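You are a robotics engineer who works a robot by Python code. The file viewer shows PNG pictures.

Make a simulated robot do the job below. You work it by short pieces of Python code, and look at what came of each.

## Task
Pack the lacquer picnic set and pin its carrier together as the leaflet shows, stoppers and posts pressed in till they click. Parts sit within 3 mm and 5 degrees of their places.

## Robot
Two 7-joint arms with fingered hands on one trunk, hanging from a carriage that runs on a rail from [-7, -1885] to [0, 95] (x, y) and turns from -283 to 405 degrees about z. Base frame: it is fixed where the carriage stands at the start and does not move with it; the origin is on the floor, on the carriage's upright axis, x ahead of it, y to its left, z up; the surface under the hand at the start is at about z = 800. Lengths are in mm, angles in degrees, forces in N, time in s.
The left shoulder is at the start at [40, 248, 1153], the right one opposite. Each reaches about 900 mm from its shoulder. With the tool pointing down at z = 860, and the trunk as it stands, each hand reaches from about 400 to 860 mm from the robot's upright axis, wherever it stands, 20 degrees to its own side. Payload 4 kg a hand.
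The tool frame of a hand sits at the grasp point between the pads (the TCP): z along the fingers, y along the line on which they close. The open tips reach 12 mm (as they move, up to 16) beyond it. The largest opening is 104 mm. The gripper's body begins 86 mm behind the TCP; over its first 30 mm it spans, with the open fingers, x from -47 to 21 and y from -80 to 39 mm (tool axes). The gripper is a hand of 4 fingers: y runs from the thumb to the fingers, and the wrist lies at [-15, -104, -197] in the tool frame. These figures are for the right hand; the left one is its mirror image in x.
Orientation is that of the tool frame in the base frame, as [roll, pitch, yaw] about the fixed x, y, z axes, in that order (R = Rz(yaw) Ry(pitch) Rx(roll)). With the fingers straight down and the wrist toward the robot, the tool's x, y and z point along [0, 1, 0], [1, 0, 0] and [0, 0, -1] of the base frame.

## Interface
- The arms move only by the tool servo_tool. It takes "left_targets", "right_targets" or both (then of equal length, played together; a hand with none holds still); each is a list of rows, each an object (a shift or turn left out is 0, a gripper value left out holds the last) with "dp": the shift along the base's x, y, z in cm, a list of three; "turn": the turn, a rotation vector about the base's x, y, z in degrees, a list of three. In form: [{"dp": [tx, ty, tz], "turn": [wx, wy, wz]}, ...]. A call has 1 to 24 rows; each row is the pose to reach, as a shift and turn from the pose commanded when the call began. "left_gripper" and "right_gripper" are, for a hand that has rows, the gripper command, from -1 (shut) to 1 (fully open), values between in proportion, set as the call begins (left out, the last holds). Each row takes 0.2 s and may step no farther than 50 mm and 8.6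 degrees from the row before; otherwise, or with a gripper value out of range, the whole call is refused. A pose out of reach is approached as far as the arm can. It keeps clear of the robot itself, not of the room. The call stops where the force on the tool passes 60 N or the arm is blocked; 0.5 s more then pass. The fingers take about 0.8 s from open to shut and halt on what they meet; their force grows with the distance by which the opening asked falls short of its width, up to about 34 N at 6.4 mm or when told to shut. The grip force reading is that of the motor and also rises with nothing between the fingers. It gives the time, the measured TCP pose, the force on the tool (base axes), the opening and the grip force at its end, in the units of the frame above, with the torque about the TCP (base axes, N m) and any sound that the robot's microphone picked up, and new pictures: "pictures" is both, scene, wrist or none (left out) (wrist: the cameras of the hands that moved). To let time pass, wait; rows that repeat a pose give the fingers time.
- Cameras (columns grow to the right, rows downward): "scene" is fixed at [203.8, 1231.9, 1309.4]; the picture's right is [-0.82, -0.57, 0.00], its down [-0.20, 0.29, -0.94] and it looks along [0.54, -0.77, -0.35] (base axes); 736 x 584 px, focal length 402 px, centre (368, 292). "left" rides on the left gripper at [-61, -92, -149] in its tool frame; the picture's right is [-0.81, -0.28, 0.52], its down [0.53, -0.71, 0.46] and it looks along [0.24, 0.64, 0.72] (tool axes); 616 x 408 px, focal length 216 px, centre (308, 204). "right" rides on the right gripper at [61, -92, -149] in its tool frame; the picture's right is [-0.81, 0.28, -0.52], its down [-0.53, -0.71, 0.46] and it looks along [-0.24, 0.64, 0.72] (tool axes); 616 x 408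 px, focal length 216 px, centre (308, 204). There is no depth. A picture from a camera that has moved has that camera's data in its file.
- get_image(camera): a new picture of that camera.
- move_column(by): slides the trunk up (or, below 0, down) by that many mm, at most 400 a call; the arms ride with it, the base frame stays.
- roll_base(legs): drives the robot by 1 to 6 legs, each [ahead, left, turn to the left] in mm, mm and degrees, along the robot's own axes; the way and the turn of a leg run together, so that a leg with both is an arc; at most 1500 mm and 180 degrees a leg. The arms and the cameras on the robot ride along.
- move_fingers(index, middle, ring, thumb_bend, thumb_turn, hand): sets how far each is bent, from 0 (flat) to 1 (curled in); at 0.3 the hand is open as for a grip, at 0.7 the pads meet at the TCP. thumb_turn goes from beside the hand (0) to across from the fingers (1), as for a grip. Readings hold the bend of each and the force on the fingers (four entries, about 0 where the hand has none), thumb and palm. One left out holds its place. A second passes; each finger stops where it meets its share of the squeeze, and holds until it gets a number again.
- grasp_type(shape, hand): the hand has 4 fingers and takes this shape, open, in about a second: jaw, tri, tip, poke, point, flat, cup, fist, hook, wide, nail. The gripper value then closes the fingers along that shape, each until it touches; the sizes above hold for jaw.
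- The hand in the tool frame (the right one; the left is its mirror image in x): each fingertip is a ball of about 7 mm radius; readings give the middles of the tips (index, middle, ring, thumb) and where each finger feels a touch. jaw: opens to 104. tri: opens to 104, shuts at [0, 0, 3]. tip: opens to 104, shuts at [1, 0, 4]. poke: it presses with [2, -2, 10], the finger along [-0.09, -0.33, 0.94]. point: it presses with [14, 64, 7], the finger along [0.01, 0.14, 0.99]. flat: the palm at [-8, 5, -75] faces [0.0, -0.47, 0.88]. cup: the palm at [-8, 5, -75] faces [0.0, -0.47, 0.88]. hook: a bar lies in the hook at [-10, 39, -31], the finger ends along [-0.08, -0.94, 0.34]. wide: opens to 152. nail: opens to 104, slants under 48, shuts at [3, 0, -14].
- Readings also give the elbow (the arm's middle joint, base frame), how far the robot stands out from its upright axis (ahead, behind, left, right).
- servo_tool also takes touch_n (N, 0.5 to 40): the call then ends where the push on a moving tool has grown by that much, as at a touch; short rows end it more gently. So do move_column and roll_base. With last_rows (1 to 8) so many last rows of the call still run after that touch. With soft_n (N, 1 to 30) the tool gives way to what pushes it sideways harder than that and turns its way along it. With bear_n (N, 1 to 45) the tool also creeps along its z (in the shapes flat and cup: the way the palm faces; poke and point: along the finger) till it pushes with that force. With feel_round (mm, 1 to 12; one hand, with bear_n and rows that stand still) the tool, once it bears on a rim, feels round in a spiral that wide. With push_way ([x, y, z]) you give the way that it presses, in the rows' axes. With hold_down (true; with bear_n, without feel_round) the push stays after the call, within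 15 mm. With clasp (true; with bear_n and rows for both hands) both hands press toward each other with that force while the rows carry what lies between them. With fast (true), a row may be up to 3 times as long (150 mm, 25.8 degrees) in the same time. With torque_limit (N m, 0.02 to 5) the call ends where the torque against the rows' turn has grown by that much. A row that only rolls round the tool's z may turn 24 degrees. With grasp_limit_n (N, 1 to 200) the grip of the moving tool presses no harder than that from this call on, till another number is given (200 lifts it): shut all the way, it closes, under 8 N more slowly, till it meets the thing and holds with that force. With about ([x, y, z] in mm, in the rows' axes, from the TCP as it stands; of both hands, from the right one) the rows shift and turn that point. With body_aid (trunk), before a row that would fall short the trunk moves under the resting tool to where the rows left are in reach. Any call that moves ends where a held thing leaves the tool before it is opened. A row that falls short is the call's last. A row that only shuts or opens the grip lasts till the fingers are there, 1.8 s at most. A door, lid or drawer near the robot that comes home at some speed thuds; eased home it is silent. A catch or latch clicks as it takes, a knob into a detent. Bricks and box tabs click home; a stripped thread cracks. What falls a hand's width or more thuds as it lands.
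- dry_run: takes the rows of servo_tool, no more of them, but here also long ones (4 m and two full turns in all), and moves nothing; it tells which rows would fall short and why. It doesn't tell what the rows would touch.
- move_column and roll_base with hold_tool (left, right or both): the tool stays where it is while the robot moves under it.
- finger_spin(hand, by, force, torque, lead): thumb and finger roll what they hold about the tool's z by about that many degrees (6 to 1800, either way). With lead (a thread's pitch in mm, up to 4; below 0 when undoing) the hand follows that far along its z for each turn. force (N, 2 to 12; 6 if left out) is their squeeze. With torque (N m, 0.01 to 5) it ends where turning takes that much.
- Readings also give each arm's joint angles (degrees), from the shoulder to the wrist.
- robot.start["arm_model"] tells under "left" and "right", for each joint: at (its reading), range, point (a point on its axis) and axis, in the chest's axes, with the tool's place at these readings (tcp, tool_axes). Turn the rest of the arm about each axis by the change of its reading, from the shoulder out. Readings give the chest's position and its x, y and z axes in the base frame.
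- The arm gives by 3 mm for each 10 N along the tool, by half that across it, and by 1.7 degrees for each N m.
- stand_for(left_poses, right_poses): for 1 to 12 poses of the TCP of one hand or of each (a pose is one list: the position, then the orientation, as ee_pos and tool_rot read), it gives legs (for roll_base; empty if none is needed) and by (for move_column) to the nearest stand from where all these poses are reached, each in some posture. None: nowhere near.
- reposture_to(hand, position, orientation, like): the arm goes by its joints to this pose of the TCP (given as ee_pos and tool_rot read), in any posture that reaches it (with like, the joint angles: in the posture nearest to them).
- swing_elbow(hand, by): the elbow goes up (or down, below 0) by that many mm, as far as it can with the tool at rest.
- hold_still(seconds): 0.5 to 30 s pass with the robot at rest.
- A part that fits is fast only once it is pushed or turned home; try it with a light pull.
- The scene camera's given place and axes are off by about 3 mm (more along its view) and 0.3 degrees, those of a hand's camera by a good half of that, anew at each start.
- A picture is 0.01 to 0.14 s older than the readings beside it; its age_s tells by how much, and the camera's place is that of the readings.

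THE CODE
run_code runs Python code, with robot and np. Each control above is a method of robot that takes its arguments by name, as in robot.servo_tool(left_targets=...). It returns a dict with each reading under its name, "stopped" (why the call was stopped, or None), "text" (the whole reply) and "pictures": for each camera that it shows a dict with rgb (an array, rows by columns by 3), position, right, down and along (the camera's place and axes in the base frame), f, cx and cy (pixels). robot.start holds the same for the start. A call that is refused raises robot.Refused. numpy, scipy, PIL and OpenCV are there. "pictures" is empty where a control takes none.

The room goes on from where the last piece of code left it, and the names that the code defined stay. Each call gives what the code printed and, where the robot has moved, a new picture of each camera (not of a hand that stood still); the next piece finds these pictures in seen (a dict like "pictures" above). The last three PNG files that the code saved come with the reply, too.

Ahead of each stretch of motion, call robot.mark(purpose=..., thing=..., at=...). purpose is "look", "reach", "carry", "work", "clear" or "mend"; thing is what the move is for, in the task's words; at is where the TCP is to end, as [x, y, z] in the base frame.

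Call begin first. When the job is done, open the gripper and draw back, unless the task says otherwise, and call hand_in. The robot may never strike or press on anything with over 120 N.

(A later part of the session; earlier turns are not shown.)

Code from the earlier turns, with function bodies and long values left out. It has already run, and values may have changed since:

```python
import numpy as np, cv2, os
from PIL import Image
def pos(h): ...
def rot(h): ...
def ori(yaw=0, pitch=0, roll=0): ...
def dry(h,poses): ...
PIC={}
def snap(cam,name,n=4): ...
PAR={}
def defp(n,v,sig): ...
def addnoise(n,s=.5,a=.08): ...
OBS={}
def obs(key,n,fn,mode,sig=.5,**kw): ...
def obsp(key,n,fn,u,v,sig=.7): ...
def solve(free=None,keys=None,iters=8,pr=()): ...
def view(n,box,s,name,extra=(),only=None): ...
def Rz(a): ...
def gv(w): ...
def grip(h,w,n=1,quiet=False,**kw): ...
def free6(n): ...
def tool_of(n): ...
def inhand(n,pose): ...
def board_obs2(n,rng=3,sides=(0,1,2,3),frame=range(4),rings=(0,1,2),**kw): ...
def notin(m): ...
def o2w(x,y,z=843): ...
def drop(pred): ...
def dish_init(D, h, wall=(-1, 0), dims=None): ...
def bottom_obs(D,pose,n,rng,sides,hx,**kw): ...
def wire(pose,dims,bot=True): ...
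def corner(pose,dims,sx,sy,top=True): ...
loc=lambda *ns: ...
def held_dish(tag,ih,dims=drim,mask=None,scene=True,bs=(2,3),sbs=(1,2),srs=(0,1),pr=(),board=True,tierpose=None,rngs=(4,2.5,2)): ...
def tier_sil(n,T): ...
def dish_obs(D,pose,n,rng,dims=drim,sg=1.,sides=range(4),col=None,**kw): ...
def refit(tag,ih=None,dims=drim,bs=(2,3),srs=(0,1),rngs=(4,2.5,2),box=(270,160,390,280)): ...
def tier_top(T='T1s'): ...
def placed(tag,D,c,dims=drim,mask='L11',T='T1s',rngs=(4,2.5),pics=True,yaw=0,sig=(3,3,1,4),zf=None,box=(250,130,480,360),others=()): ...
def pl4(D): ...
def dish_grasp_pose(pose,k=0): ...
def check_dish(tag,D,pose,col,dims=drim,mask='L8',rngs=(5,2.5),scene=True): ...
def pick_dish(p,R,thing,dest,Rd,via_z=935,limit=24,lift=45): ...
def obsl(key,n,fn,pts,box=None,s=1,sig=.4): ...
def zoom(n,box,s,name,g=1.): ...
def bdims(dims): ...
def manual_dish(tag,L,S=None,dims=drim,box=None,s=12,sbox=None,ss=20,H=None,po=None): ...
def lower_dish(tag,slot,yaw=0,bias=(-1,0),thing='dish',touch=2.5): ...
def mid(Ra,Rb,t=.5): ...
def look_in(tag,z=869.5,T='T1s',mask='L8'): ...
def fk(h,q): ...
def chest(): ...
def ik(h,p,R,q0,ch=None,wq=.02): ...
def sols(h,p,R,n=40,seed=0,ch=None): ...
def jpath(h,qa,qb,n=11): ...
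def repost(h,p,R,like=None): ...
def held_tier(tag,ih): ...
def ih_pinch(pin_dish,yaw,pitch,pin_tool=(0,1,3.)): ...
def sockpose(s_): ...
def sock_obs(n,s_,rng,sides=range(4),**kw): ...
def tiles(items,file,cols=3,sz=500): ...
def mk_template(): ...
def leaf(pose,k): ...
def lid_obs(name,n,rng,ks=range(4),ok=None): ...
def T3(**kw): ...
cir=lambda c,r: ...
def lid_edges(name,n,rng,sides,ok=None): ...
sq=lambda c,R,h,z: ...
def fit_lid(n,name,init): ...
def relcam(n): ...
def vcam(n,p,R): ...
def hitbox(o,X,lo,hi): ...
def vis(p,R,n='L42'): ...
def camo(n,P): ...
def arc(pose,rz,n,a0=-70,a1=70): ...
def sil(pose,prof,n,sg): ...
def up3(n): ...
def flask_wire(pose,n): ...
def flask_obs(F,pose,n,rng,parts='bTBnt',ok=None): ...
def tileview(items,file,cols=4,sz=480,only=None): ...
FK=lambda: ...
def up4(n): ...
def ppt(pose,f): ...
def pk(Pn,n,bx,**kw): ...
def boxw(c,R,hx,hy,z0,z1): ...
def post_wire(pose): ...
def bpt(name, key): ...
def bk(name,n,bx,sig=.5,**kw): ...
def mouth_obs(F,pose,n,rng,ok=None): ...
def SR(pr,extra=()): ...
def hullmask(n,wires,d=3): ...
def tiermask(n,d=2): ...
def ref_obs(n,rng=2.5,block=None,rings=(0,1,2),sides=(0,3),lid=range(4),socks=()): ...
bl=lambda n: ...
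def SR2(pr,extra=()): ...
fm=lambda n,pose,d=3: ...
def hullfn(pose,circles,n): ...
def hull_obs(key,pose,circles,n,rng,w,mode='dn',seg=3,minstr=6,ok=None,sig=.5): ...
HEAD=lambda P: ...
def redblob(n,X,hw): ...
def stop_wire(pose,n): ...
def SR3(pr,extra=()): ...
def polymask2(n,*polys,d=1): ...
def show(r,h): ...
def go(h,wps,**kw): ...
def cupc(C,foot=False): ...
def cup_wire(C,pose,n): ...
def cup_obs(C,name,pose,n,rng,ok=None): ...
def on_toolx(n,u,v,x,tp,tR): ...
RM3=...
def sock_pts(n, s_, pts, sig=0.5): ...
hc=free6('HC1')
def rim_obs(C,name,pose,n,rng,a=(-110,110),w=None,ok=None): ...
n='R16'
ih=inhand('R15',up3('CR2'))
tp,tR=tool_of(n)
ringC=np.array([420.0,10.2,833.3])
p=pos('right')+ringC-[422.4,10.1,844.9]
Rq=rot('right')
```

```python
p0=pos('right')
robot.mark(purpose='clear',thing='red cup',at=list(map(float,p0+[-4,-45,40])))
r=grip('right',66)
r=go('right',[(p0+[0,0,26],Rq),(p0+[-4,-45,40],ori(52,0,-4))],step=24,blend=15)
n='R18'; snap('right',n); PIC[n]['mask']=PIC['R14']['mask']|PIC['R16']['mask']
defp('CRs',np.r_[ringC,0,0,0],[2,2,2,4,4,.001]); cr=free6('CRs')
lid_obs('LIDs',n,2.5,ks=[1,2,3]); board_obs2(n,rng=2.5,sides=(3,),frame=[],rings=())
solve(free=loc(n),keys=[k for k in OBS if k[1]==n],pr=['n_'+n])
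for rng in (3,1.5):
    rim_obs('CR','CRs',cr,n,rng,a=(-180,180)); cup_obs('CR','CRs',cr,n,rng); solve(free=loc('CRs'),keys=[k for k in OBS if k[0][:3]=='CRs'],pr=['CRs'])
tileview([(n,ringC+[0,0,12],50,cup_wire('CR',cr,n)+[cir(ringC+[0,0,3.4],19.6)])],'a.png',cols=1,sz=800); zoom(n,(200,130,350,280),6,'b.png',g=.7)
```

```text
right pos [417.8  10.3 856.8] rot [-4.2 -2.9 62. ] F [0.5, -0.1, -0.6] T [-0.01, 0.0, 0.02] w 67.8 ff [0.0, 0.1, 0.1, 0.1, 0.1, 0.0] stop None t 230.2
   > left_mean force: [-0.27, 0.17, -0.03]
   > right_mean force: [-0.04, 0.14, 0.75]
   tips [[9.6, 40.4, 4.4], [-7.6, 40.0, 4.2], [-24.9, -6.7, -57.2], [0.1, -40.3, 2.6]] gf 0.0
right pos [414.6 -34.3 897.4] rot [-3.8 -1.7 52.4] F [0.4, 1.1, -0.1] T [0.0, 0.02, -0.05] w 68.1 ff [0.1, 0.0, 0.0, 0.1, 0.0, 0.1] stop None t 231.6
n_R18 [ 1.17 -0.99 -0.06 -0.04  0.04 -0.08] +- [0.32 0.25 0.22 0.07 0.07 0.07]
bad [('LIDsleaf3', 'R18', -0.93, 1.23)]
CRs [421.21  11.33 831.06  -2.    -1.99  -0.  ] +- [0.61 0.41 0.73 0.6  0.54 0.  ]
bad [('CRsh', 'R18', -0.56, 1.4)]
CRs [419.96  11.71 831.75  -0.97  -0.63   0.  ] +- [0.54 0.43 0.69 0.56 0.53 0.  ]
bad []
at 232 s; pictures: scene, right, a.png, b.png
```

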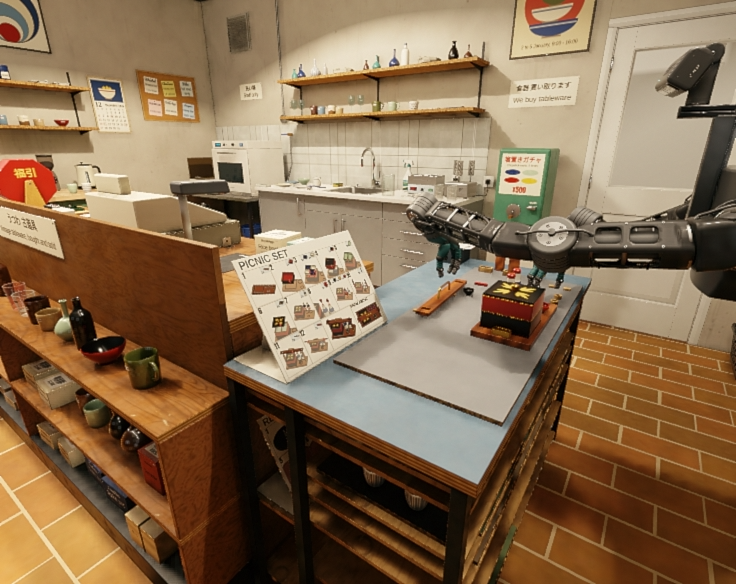

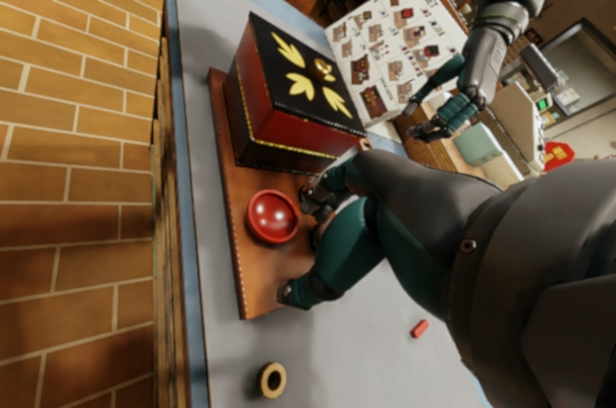

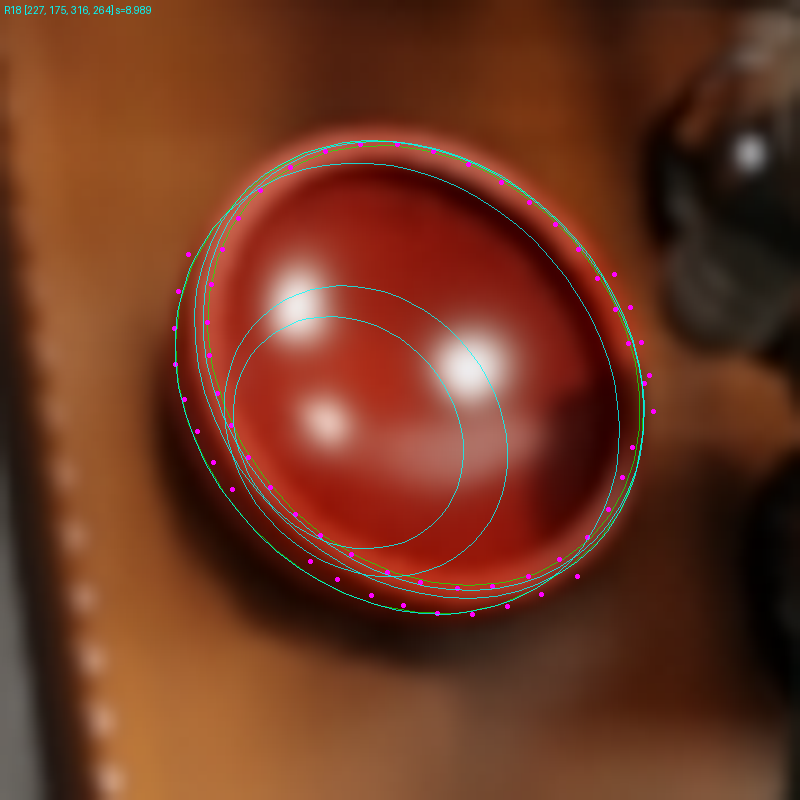

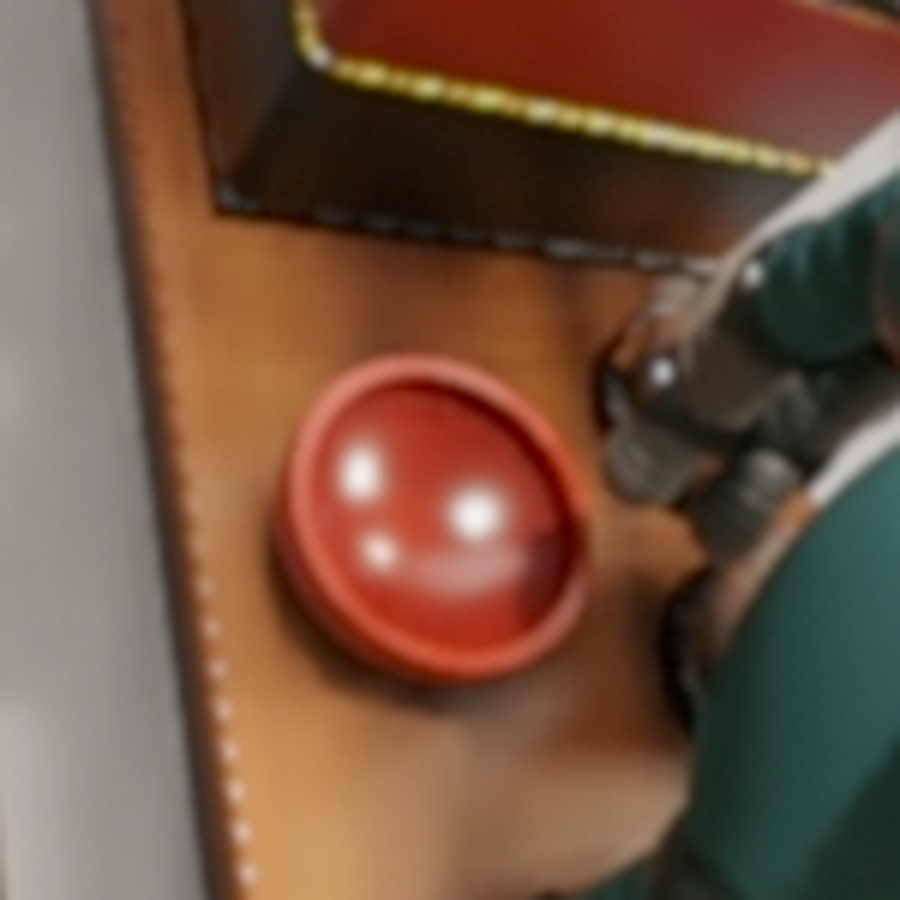

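```python
CGp=PAR['CG'].copy(); Rg=ori(5)
wps=[((425,-170,900),ori(38)),((462,-320,888),ori(12)),(CGp+[-2,2,62],Rg),(CGp+[0,0,52],Rg)]
t=dry('right',wps+[(CGp+[0,0,25],Rg)]); print(t)
if t.startswith('every'):
    robot.mark(purpose='reach',thing='gold cup',at=list(map(float,CGp+[0,0,25])))
    r=go('right',wps,grip=gv(62),step=32,blend=35)
    n='R19'; snap('right',n);snap('left','L63'); PIC['L63']['mask']=PIC['L44']['mask']
    print(r['right_elbow'],r['right_joint angles'],r['right_fingertips'])
    zoom(n,(0,0,616,408),2.5,'a.png')
```

```text
every row is in reach
right fingertips at the last pose, as now bent (base frame): [[544.0, -368.0, 833.0], [546.0, -385.0, 834.0], [500.0, -406.0, 893.0], [464.0, -384.0, 835.0]]
right pos [ 504.9 -380.6  865.2] rot [0.1 0.  4.7] F [0.5, -0.2, 0.4] T [-0.01, 0.0, -0.03] w 63.7 ff [0.0, 0.0, 0.0, 0.0, 0.0, 0.2] stop None t 234.6
[93.9, -568.5, 1111.1] [32.9, 82.6, -43.9, 117.6, 58.4, -51.7, 36.5] [[9.3, 39.4, 4.8], [-7.6, 38.2, 3.9], [-25.6, -7.6, -54.9], [-0.1, -39.1, 3.6]]
at 235 s; pictures: scene, right, a.png
```

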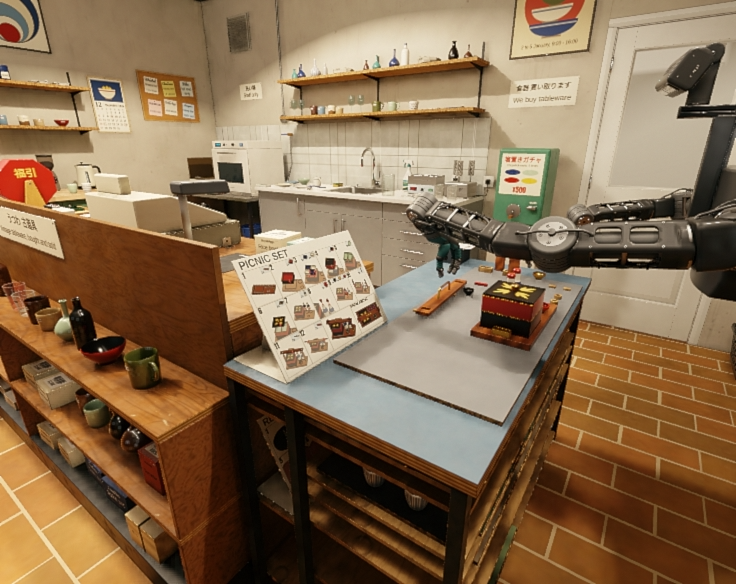

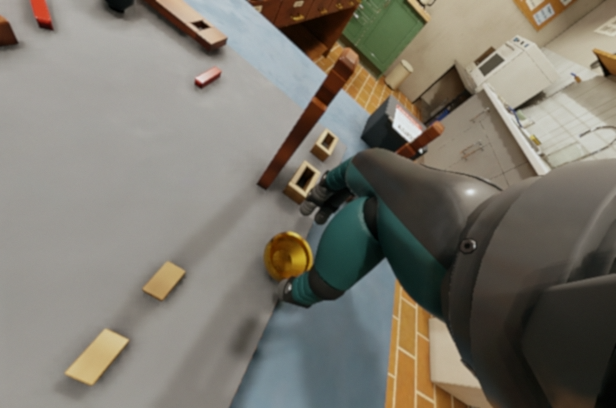

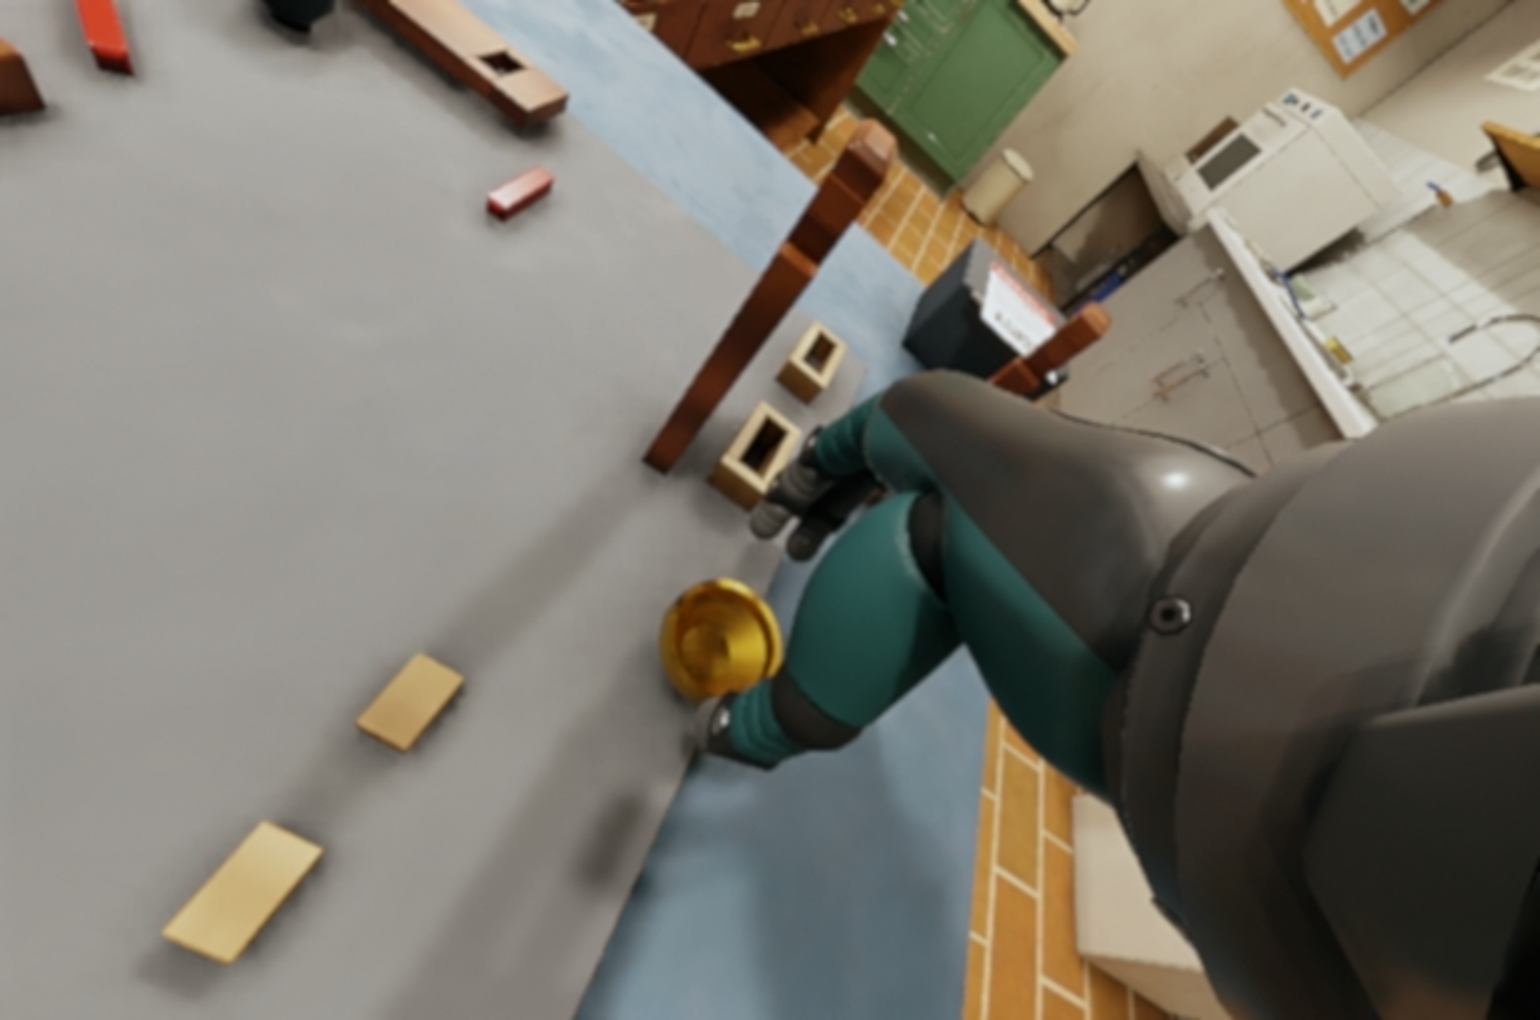

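```python
n='R19'; PIC[n]['mask']=PIC['R14']['mask']|PIC['R16']['mask']
bk('BAR',n,(0,0,2.5,0,0),sig=.8,cRf=(569,95),cRn=(527,113))
for rng in (3,1.5):
    cup_obs('CG','CG',up3('CG'),n,rng); rim_obs('CG','CG',up3('CG'),'R9',1.5,a=(-180,180),w=[.5,.5,0])
    solve(free=loc('CG','CGd',n),keys=[k for k in OBS if k[0] in('CGh','CGr') or k[1]==n],pr=['CG','CGd','n_'+n])
tileview([(m,PAR['CG']+[0,0,12],36,cup_wire('CG',up3('CG'),m)) for m in (n,'R9','R10')],'a.png',cols=3,sz=600)
```

```text
CG [ 505.39 -380.64  813.34] +- [0.17 0.27 0.3 ]
CGd [23.97 25.61 18.6  12.  ] +- [0.08 0.37 0.61 3.  ]
n_R19 [ 0.68  0.53 -0.08  0.03 -0.01 -0.05] +- [0.29 0.26 0.38 0.08 0.08 0.07]
bad []
CG [ 505.35 -380.59  813.31] +- [0.17 0.28 0.3 ]
CGd [23.99 25.68 18.36 12.  ] +- [0.08 0.38 0.63 3.  ]
n_R19 [ 0.84  0.52 -0.14  0.03 -0.01 -0.04] +- [0.29 0.26 0.38 0.08 0.08 0.07]
bad []
at 235 s; pictures: a.png
```

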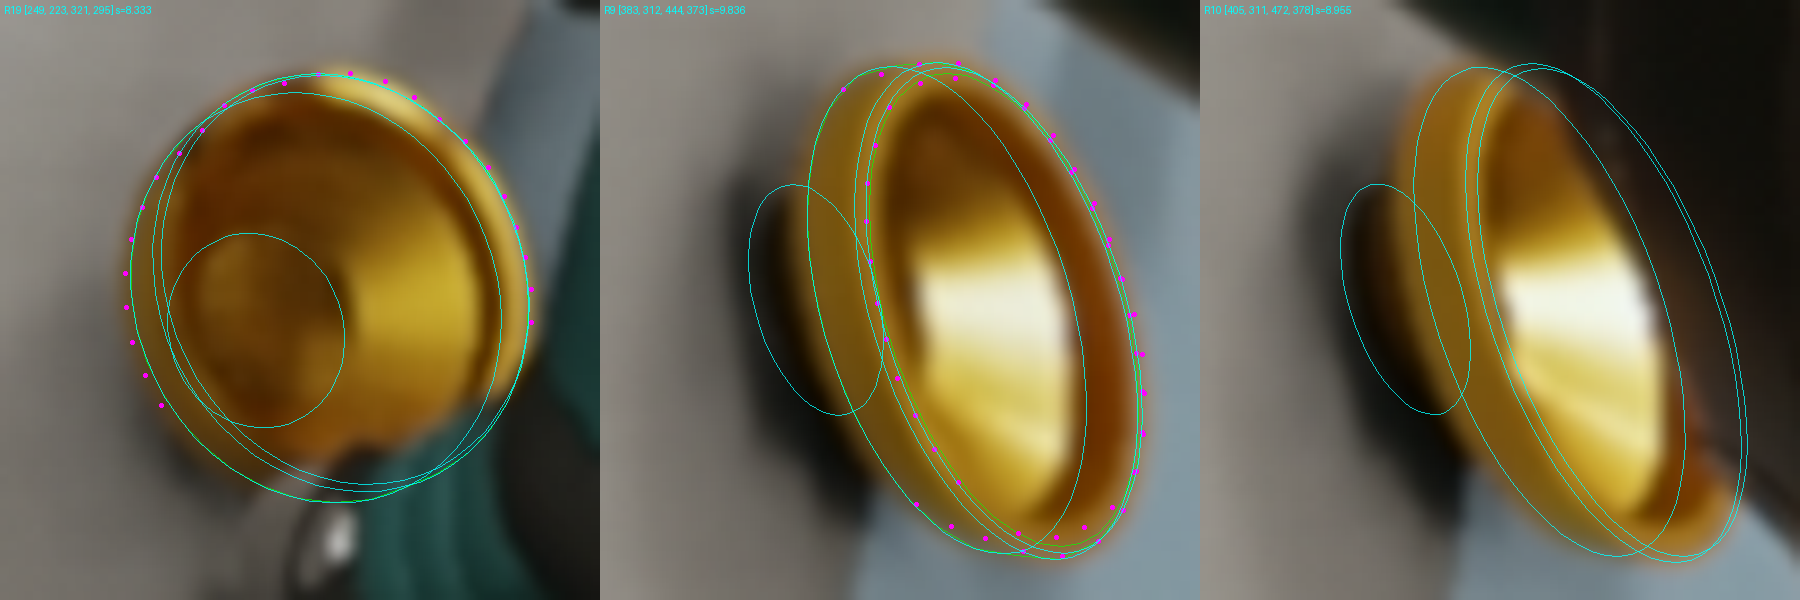

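```python
CGp=PAR['CG'].copy()
pg=CGp+[0,0,22]-Rg.apply([-0.3,0.2,3.6])-PAR['n_R19'][:3]
r=go('right',[(pg+[0,0,12],Rg),(pg,Rg)],step=10,touch_n=2)
print(pos('right')-pg)
if not r['stopped']: r=grip('right',20,grasp_limit_n=7)
snap('right','R20')
ff=r['right_finger forces']
if min(ff[0],ff[1],ff[4])>1.:
    p0=pos('right'); dz=p0[2]-813.3; Rq=ori(62); hov=ringC+[-1.7,0,dz+29]
    robot.mark(purpose='carry',thing='gold cup',at=list(map(float,ringC+[0,0,dz+8])))
    r=go('right',[(p0+[-3,2,35],Rg),((458,-318,893),ori(14)),((422,-150,903),ori(46)),(hov+[-4,-22,14],Rq),(hov,Rq)],step=30,blend=35)
snap('right','R21')
A=[PIC[k]['rgb'][190:320,240:370] for k in ('R20','R21')]
Image.fromarray(np.hstack(A)).resize((130*2*7,130*7),Image.BICUBIC).save('b.png')
```

```text
right pos [ 504.1 -381.3  837.5] rot [-0.   0.1  5.3] F [0.2, 0.5, -1.0] T [0.02, 0.02, -0.02] w 63.7 ff [0.1, 0.0, 0.0, 0.1, 0.0, 0.1] stop None t 236.2
[-0.2 -0.5 -1.5]
right pos [ 504.  -381.2  837.5] rot [-0.   0.1  5.3] F [-0.9, -0.8, 0.0] T [0.01, -0.02, -0.02] w 41.7 ff [2.7, 3.9, 0.0, 0.1, 6.9, 0.0] stop None t 237.5
   > left_mean force: [-0.15, -0.08, -0.05]
   > right_mean force: [0.11, 0.06, 0.27]
   > right_touch: [[7.2, 22.6, 4.0], [-7.8, 22.5, 4.2], -, [-0.9, -23.7, 2.8]]
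   tips [[9.0, 25.8, 4.3], [-9.2, 26.6, 4.2], [-25.2, -7.1, -61.1], [-0.3, -29.9, 3.0]] gf 7.3
right pos [418.1  11.  887.9] rot [-0.1  0.  61.8] F [0.4, 0.4, -0.4] T [-0.02, 0.0, 0.0] w 42.0 ff [2.7, 4.0, 0.0, 0.1, 6.8, 0.0] stop None t 241.2
   > right_touch: [[7.2, 21.5, 4.2], [-7.8, 22.8, 4.9], -, [-0.8, -24.3, 2.8]]
at 241 s; pictures: scene, right, b.png
```

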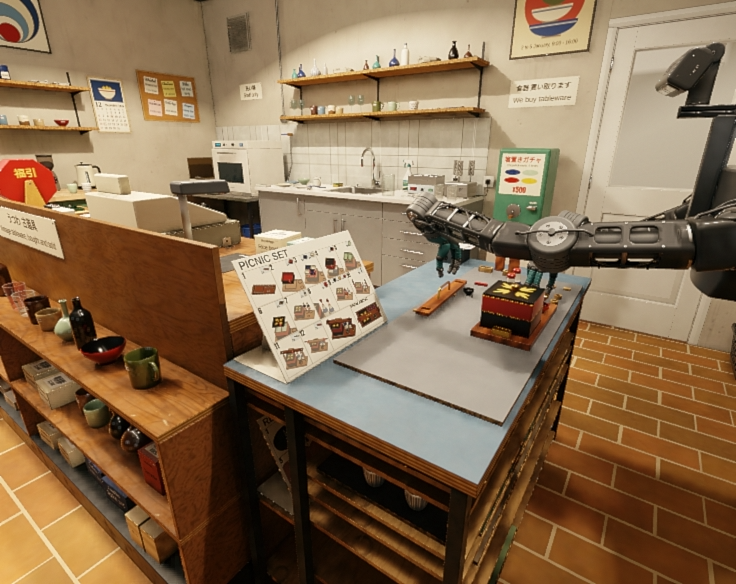

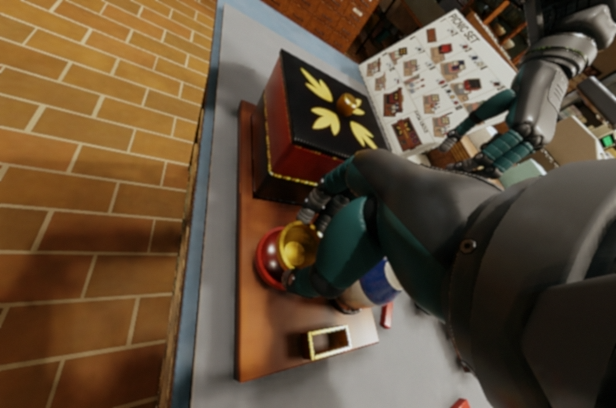

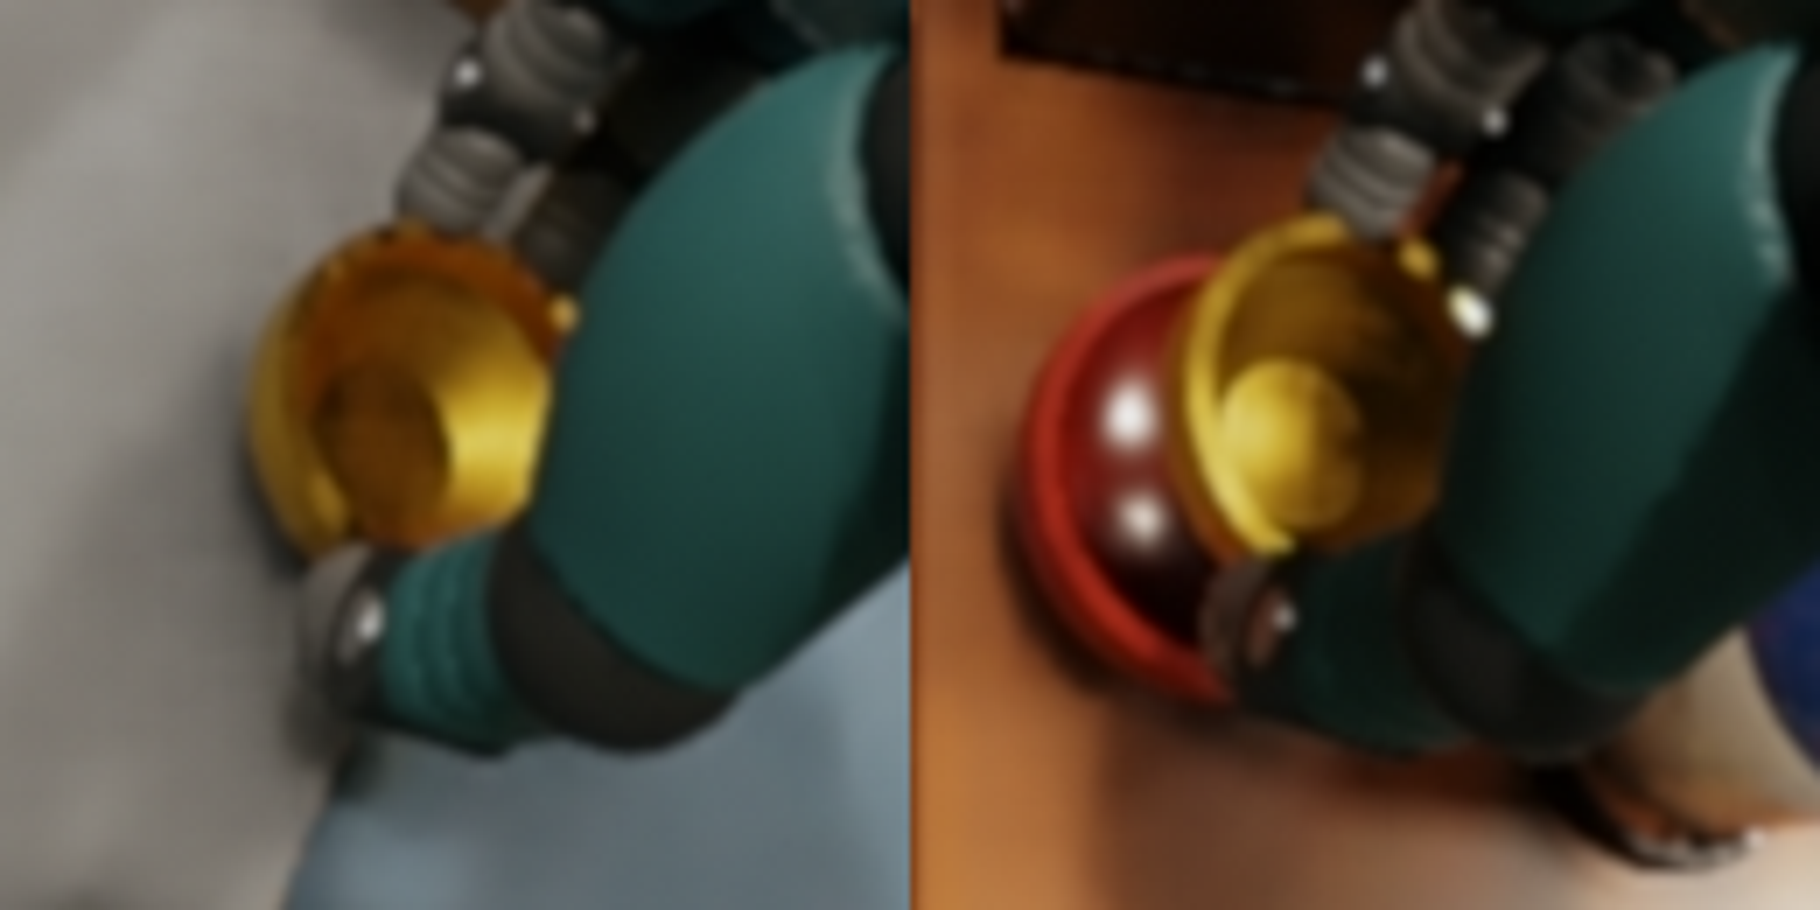

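```python
n='R21'
RM4=[(616,150),(560,158),(500,195),(380,148),(355,155),(325,175),(297,210),(297,220),(312,224),(322,234),(318,250),(314,264),(296,270),(282,272),(280,290),(308,300),(345,298),(385,262),(410,300),(446,325),(490,408),(616,408)]
polymask2(n,RM4)
lid_obs('LIDs',n,2.5,ks=[1,2,3]); board_obs2(n,rng=2.5,sides=(3,),frame=[],rings=()); sock_obs(n,-1,2,sides=(0,1,2)); flask_obs('HFB',up3('FB'),n,2,parts='B')
solve(free=loc(n),keys=[k for k in OBS if k[1]==n],pr=['n_'+n])
tp,tR=tool_of(n)
defp('HC2',np.r_[tp+tR.apply([-0.7,-0.8,dz]),0,0,0],[1.5,1,.7,2,2,.001]); hc2=free6('HC2'); print(PAR['HC2'])
defp('CRf',ringC,[2,2,.2]); 
for rng in (3,1.5):
    rim_obs('CG','HC2',hc2,n,rng,w=[.5,.5,0],a=(-100,100)); rim_obs('CR','CRf',up3('CRf'),n,rng,ok=notin(hullmask(n,cup_wire('CG',hc2,n),2)))
    rim_obs('CR','CRf',up3('CRf'),'R18',rng,a=(-180,180))
    solve(free=loc('HC2','CRf'),keys=[k for k in OBS if k[0] in('HC2r','CRfr')],pr=['HC2','CRf'])
tileview([(n,ringC+[0,0,35],50,cup_wire('CG',hc2,n))],'a.png',cols=1,sz=800)
```

```text
n_R21 [ 1.25 -0.17 -0.02 -0.01  0.09 -0.07] +- [0.16 0.13 0.14 0.06 0.07 0.06]
bad []
[419.6   9.7 863.7   0.    0.    0. ]
HC2 [419.39   9.73 863.68   1.12  -0.45   0.  ] +- [0.91 0.62 0.66 1.06 1.47 0.  ]
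CRf [419.1   11.43 833.02] +- [0.12 0.11 0.18]
bad []
HC2 [419.38   9.68 863.66   1.11  -0.45   0.  ] +- [0.92 0.62 0.66 1.09 1.48 0.  ]
CRf [419.07  11.48 832.96] +- [0.12 0.11 0.18]
bad []
at 241 s; pictures: a.png
```

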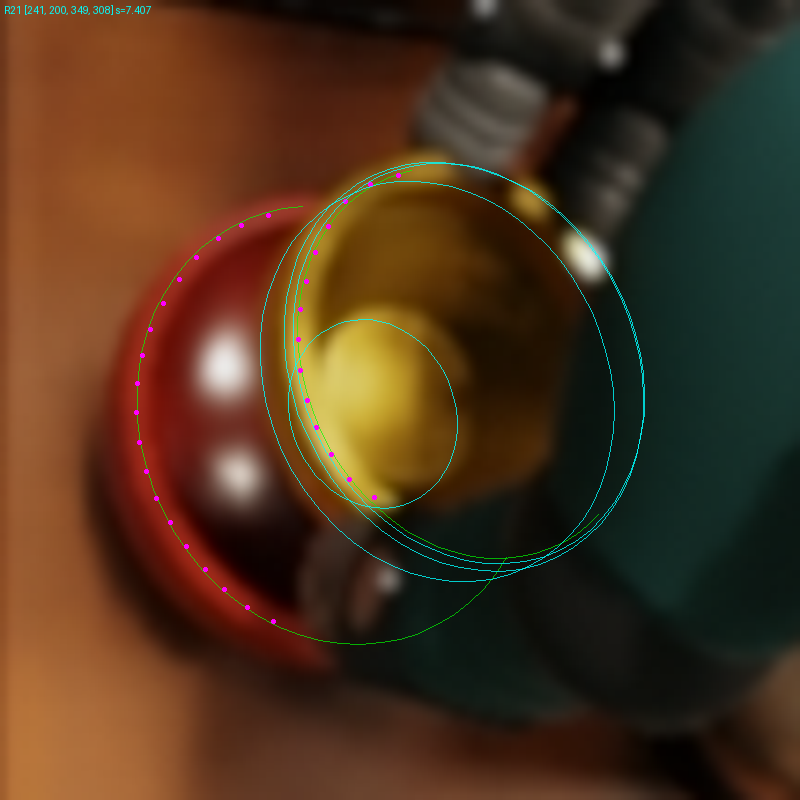

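```python
p0=pos('right'); Rq=rot('right'); p=p0+[-0.1,1.5,833.3-863.7]
r=go('right',[(p+[0,0,20],Rq),(p+[0,0,3],Rq)],step=3,touch_n=1.5)
print(pos('right')-p)
snap('right','R22'); zoom('R22',(230,180,380,330),6,'b.png',g=.8)
```

```text
right pos [420.3  12.5 867. ] rot [-0.1 -0.1 61.8] F [1.2, -0.5, 0.2] T [-0.03, 0.0, 0.01] w 41.6 ff [2.7, 4.7, 0.0, 0.1, 7.0, 0.0] stop stopped in row 10 (right hand): the force on the tool changed by as much as was asked; the commanded pose now lies on the row's line, as far along as the tool got t 243.7
   > right_touch: [[6.8, 20.5, 3.8], [-8.8, 22.2, 5.4], -, [-0.6, -24.4, 2.7]]
[2.3 0.  9.5]
at 244 s; pictures: scene, right, b.png
```

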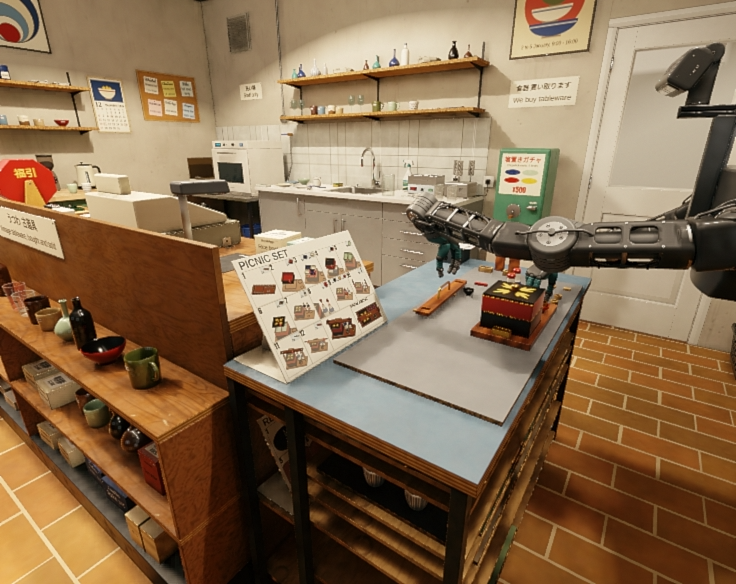

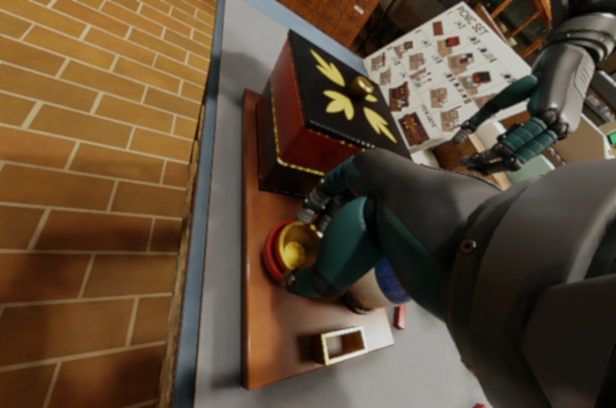

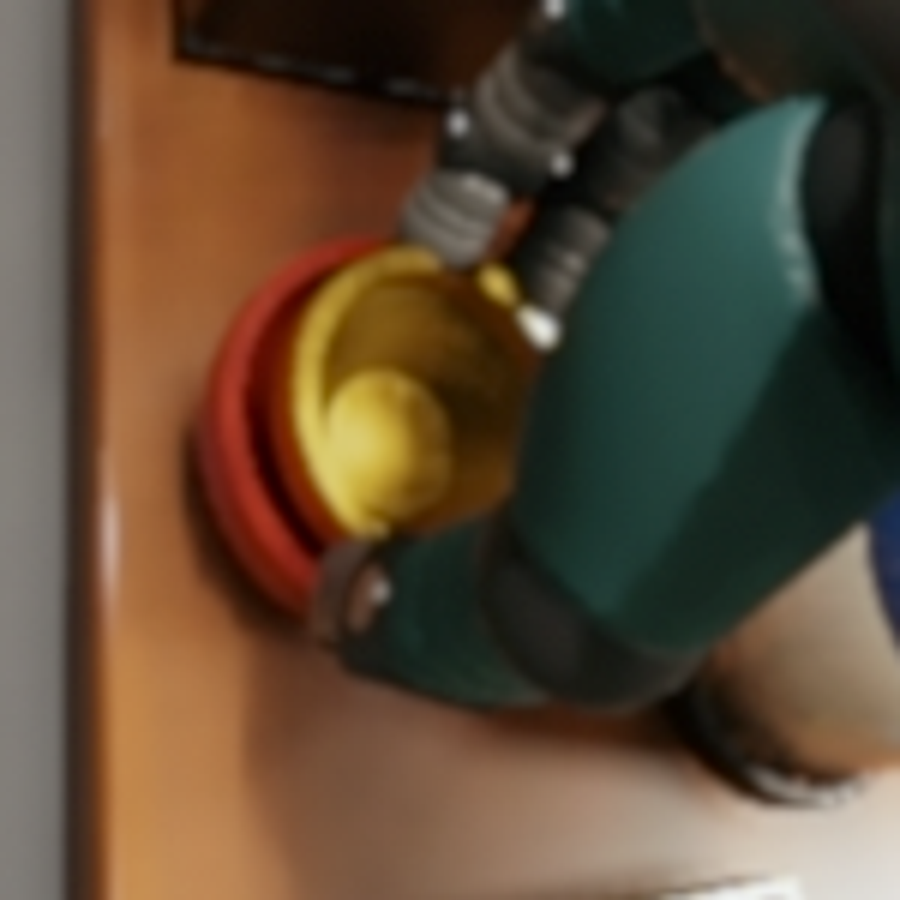

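```python
def nest_fit(n,C,hname,ih,lower,w=[.5,.5,0],mask=RM4,mode='ridge'):
    polymask2(n,mask)
    lid_obs('LIDs',n,2.5,ks=[1,2,3]); board_obs2(n,rng=2.5,sides=(3,),frame=[],rings=()); sock_obs(n,-1,2,sides=(0,1,2)); flask_obs('HFB',up3('FB'),n,2,parts='B')
    solve(free=loc(n),keys=[k for k in OBS if k[1]==n],pr=['n_'+n])
    tp,tR=tool_of(n); defp(hname,np.r_[tp+tR.apply(ih[0]),(tR*ih[1]).as_rotvec(degrees=True)],[1,1,.5,1.5,1.5,.001]); hp_=free6(hname)
    for rng in (3,1.5):
        rim_obs(C,hname,hp_,n,rng,w=w,a=(-100,100)); m=hullmask(n,cup_wire(C,hp_,n),2)
        for C2,nm,w2 in lower:
            rim_obs(C2,nm,up3(nm),n,rng,w=w2,ok=notin(m)); m=m|hullmask(n,cup_wire(C2,up3(nm),n),1)
        nms=[hname]+[l[1] for l in lower]
        solve(free=loc(*nms),keys=[k for k in OBS if k[1]==n and k[0][:-1] in nms],pr=nms if rng<2 else [])
    tileview([(n,ringC+[0,0,30],45,cup_wire(C,hp_,n))],'a.png',cols=1,sz=800)
defp('CRg',[419.1,11.3,833.2],[2,2,.2])
nest_fit('R22','CG','HC2b',inhand('R21',hc2),[('CR','CRg',[1,0,0])])
```

```text
n_R22 [ 0.19 -0.39 -0.13 -0.02  0.1  -0.06] +- [0.15 0.11 0.12 0.05 0.07 0.06]
bad [('LIDsleaf3', 'R22', -0.6, 0.98)]
bad []
HC2b [420.04  11.32 842.65   1.58  -0.89   0.01] +- [0.67 0.55 0.48 0.98 1.08 0.  ]
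CRg [420.1   11.62 833.19] +- [0.13 0.18 0.2 ]
bad []
at 244 s; pictures: a.png
```

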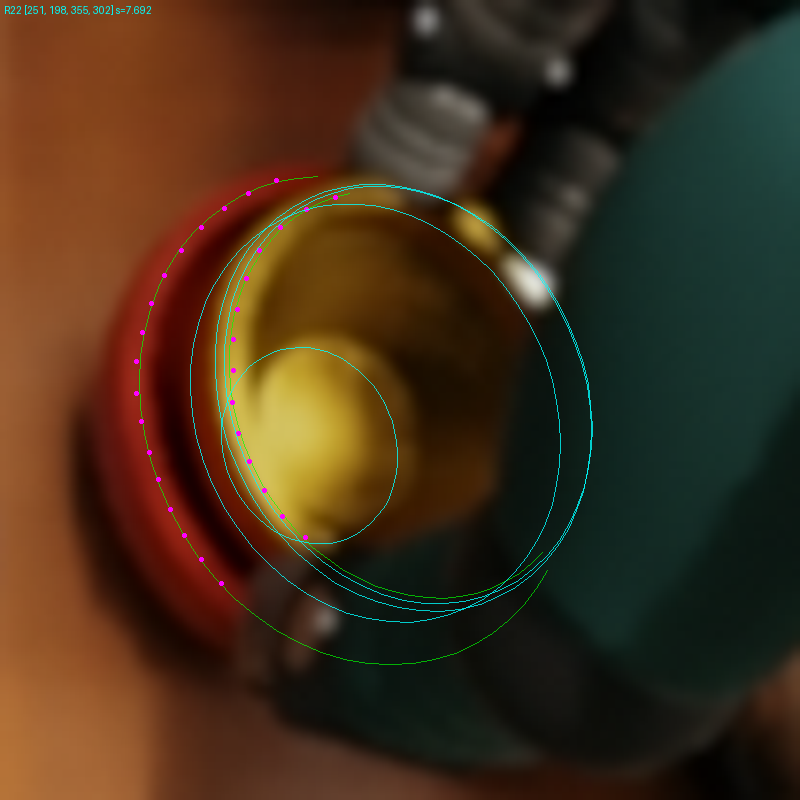

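```python
p0=pos('right')
robot.mark(purpose='clear',thing='gold cup',at=list(map(float,p0+[-4,-45,36])))
r=grip('right',54)
r=go('right',[(p0+[0,0,24],Rq),(p0+[-4,-45,36],Rq)],step=24,blend=15)
n='R23'; snap('right',n); PIC[n]['mask']=PIC['R14']['mask']|PIC['R21']['mask']
lid_obs('LIDs',n,2.5,ks=[1,2,3]); board_obs2(n,rng=2.5,sides=(3,),frame=[],rings=())
solve(free=loc(n),keys=[k for k in OBS if k[1]==n],pr=['n_'+n])
defp('CGs',[420,11.4,839,0,0,0],[1,1,4,4,4,.001]); cg=free6('CGs'); defp('CRg2',PAR['CRg'],[2,2,.2])
for rng in (3,1.5):
    rim_obs('CG','CGs',cg,n,rng,a=(-180,180),w=[.3,.7,0]); rim_obs('CR','CRg2',up3('CRg2'),n,rng,a=(-120,120),w=[1,-1,0],ok=notin(hullmask(n,cup_wire('CG',cg,n),1))); solve(free=loc('CGs','CRg2'),keys=[k for k in OBS if k[0] in('CGsr','CRg2r')],pr=['CGs','CRg2'])
tileview([(n,ringC+[0,0,20],45,cup_wire('CG',cg,n)[:1])],'a.png',cols=1,sz=800)
```

```text
right pos [418.7  11.8 867.2] rot [-0.1 -0.1 61.8] F [0.6, 0.4, 0.2] T [-0.03, -0.03, -0.02] w 53.8 ff [0.0, 0.0, 0.1, 0.0, 0.1, 0.0] stop None t 245.0
   > left_mean force: [-0.2, 0.08, -0.01]
   > right_mean force: [0.09, 0.04, 0.18]
   tips [[10.2, 33.8, 3.5], [-9.2, 34.1, 4.1], [-24.9, -7.7, -56.9], [-0.1, -35.0, 2.9]] gf 0.1
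right pos [416.9 -31.8 904.2] rot [-0.1 -0.1 61.8] F [0.6, 0.7, 0.0] T [-0.03, 0.02, 0.01] w 54.0 ff [0.0, 0.1, 0.1, 0.0, 0.1, 0.1] stop None t 246.3
n_R23 [ 1.17 -0.31 -0.72 -0.05  0.04 -0.06] +- [0.3  0.23 0.22 0.07 0.08 0.07]
bad [('LIDsleaf1', 'R23', -0.1, 1.0), ('LIDsleaf3', 'R23', -0.85, 1.01)]
CGs [420.36  11.21 837.     0.82  -0.85   0.  ] +- [0.66 0.61 0.83 0.75 0.89 0.  ]
CRg2 [418.94  11.62 833.12] +- [0.17 0.16 0.2 ]
bad []
CGs [420.21  11.07 837.23   0.75  -0.86  -0.  ] +- [0.65 0.59 0.81 0.76 0.88 0.  ]
CRg2 [418.96  11.59 833.13] +- [0.17 0.16 0.2 ]
bad []
at 246 s; pictures: scene, right, a.png
```

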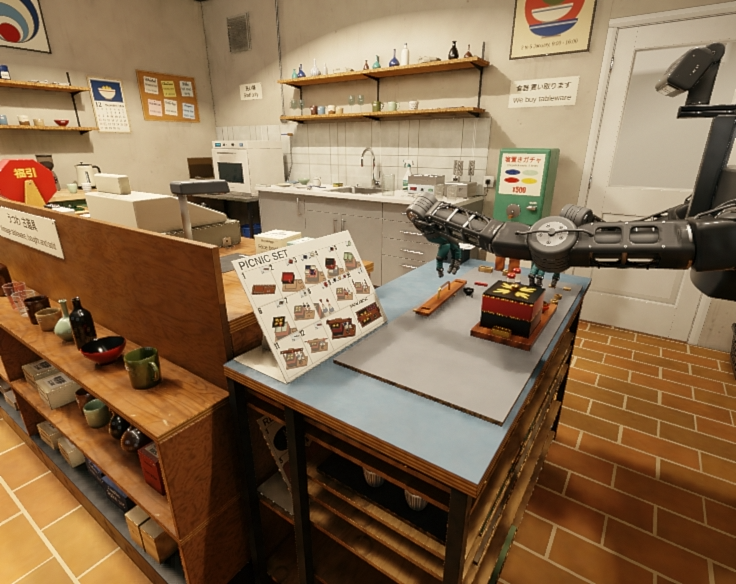

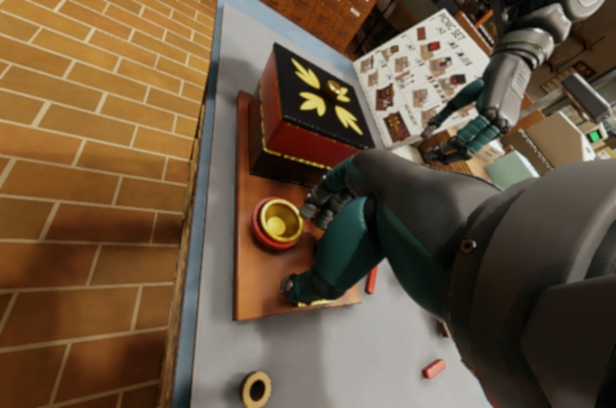

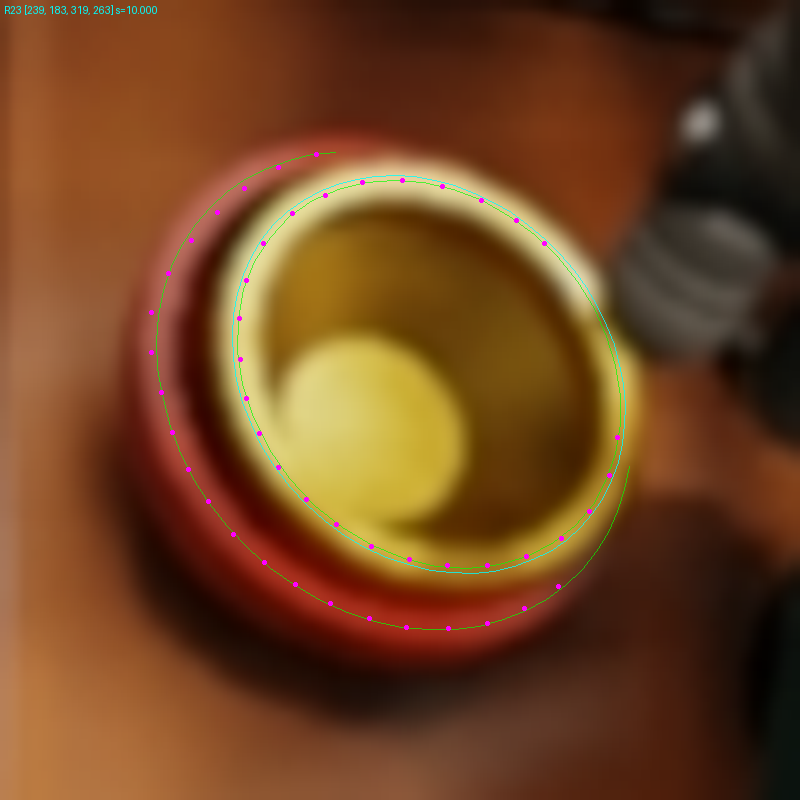

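```python
CBp=PAR['CB'].copy(); Rk=ori(70)
wps=[((425,-118,903),ori(63)),((570,-125,893),ori(68)),(CBp+[-4,-4,62],Rk),(CBp+[0,0,50],Rk)]
t=dry('right',wps+[(CBp+[0,0,24],Rk)]); print(t)
if t.startswith('every'):
    robot.mark(purpose='reach',thing='black cup',at=list(map(float,CBp+[0,0,24])))
    r=go('right',wps,grip=gv(50),step=32,blend=35)
    n='R24'; snap('right',n);snap('left','L64'); PIC['L64']['mask']=PIC['L44']['mask']
    print(r['right_elbow'],r['right_joint angles'],r['right_fingertips'])
    zoom(n,(0,0,616,408),2.5,'a.png')
```

```text
every row is in reach
right fingertips at the last pose, as now bent (base frame): [[665.0, -15.0, 832.0], [682.0, -21.0, 832.0], [683.0, -65.0, 892.0], [650.0, -83.0, 833.0]]
right pos [661.6 -50.9 862.2] rot [ 0.1  0.1 69.8] F [-0.4, 0.2, 0.2] T [0.02, -0.01, -0.01] w 50.2 ff [0.0, 0.0, 0.1, 0.0, 0.1, 0.0] stop None t 249.4
[331.5, -322.2, 1029.3] [64.2, 18.0, -56.3, 60.9, 79.1, -68.4, -39.4] [[9.1, 31.4, 3.7], [-9.5, 31.7, 4.6], [-24.9, -7.7, -56.9], [0.1, -32.9, 3.4]]
at 249 s; pictures: scene, right, a.png
```

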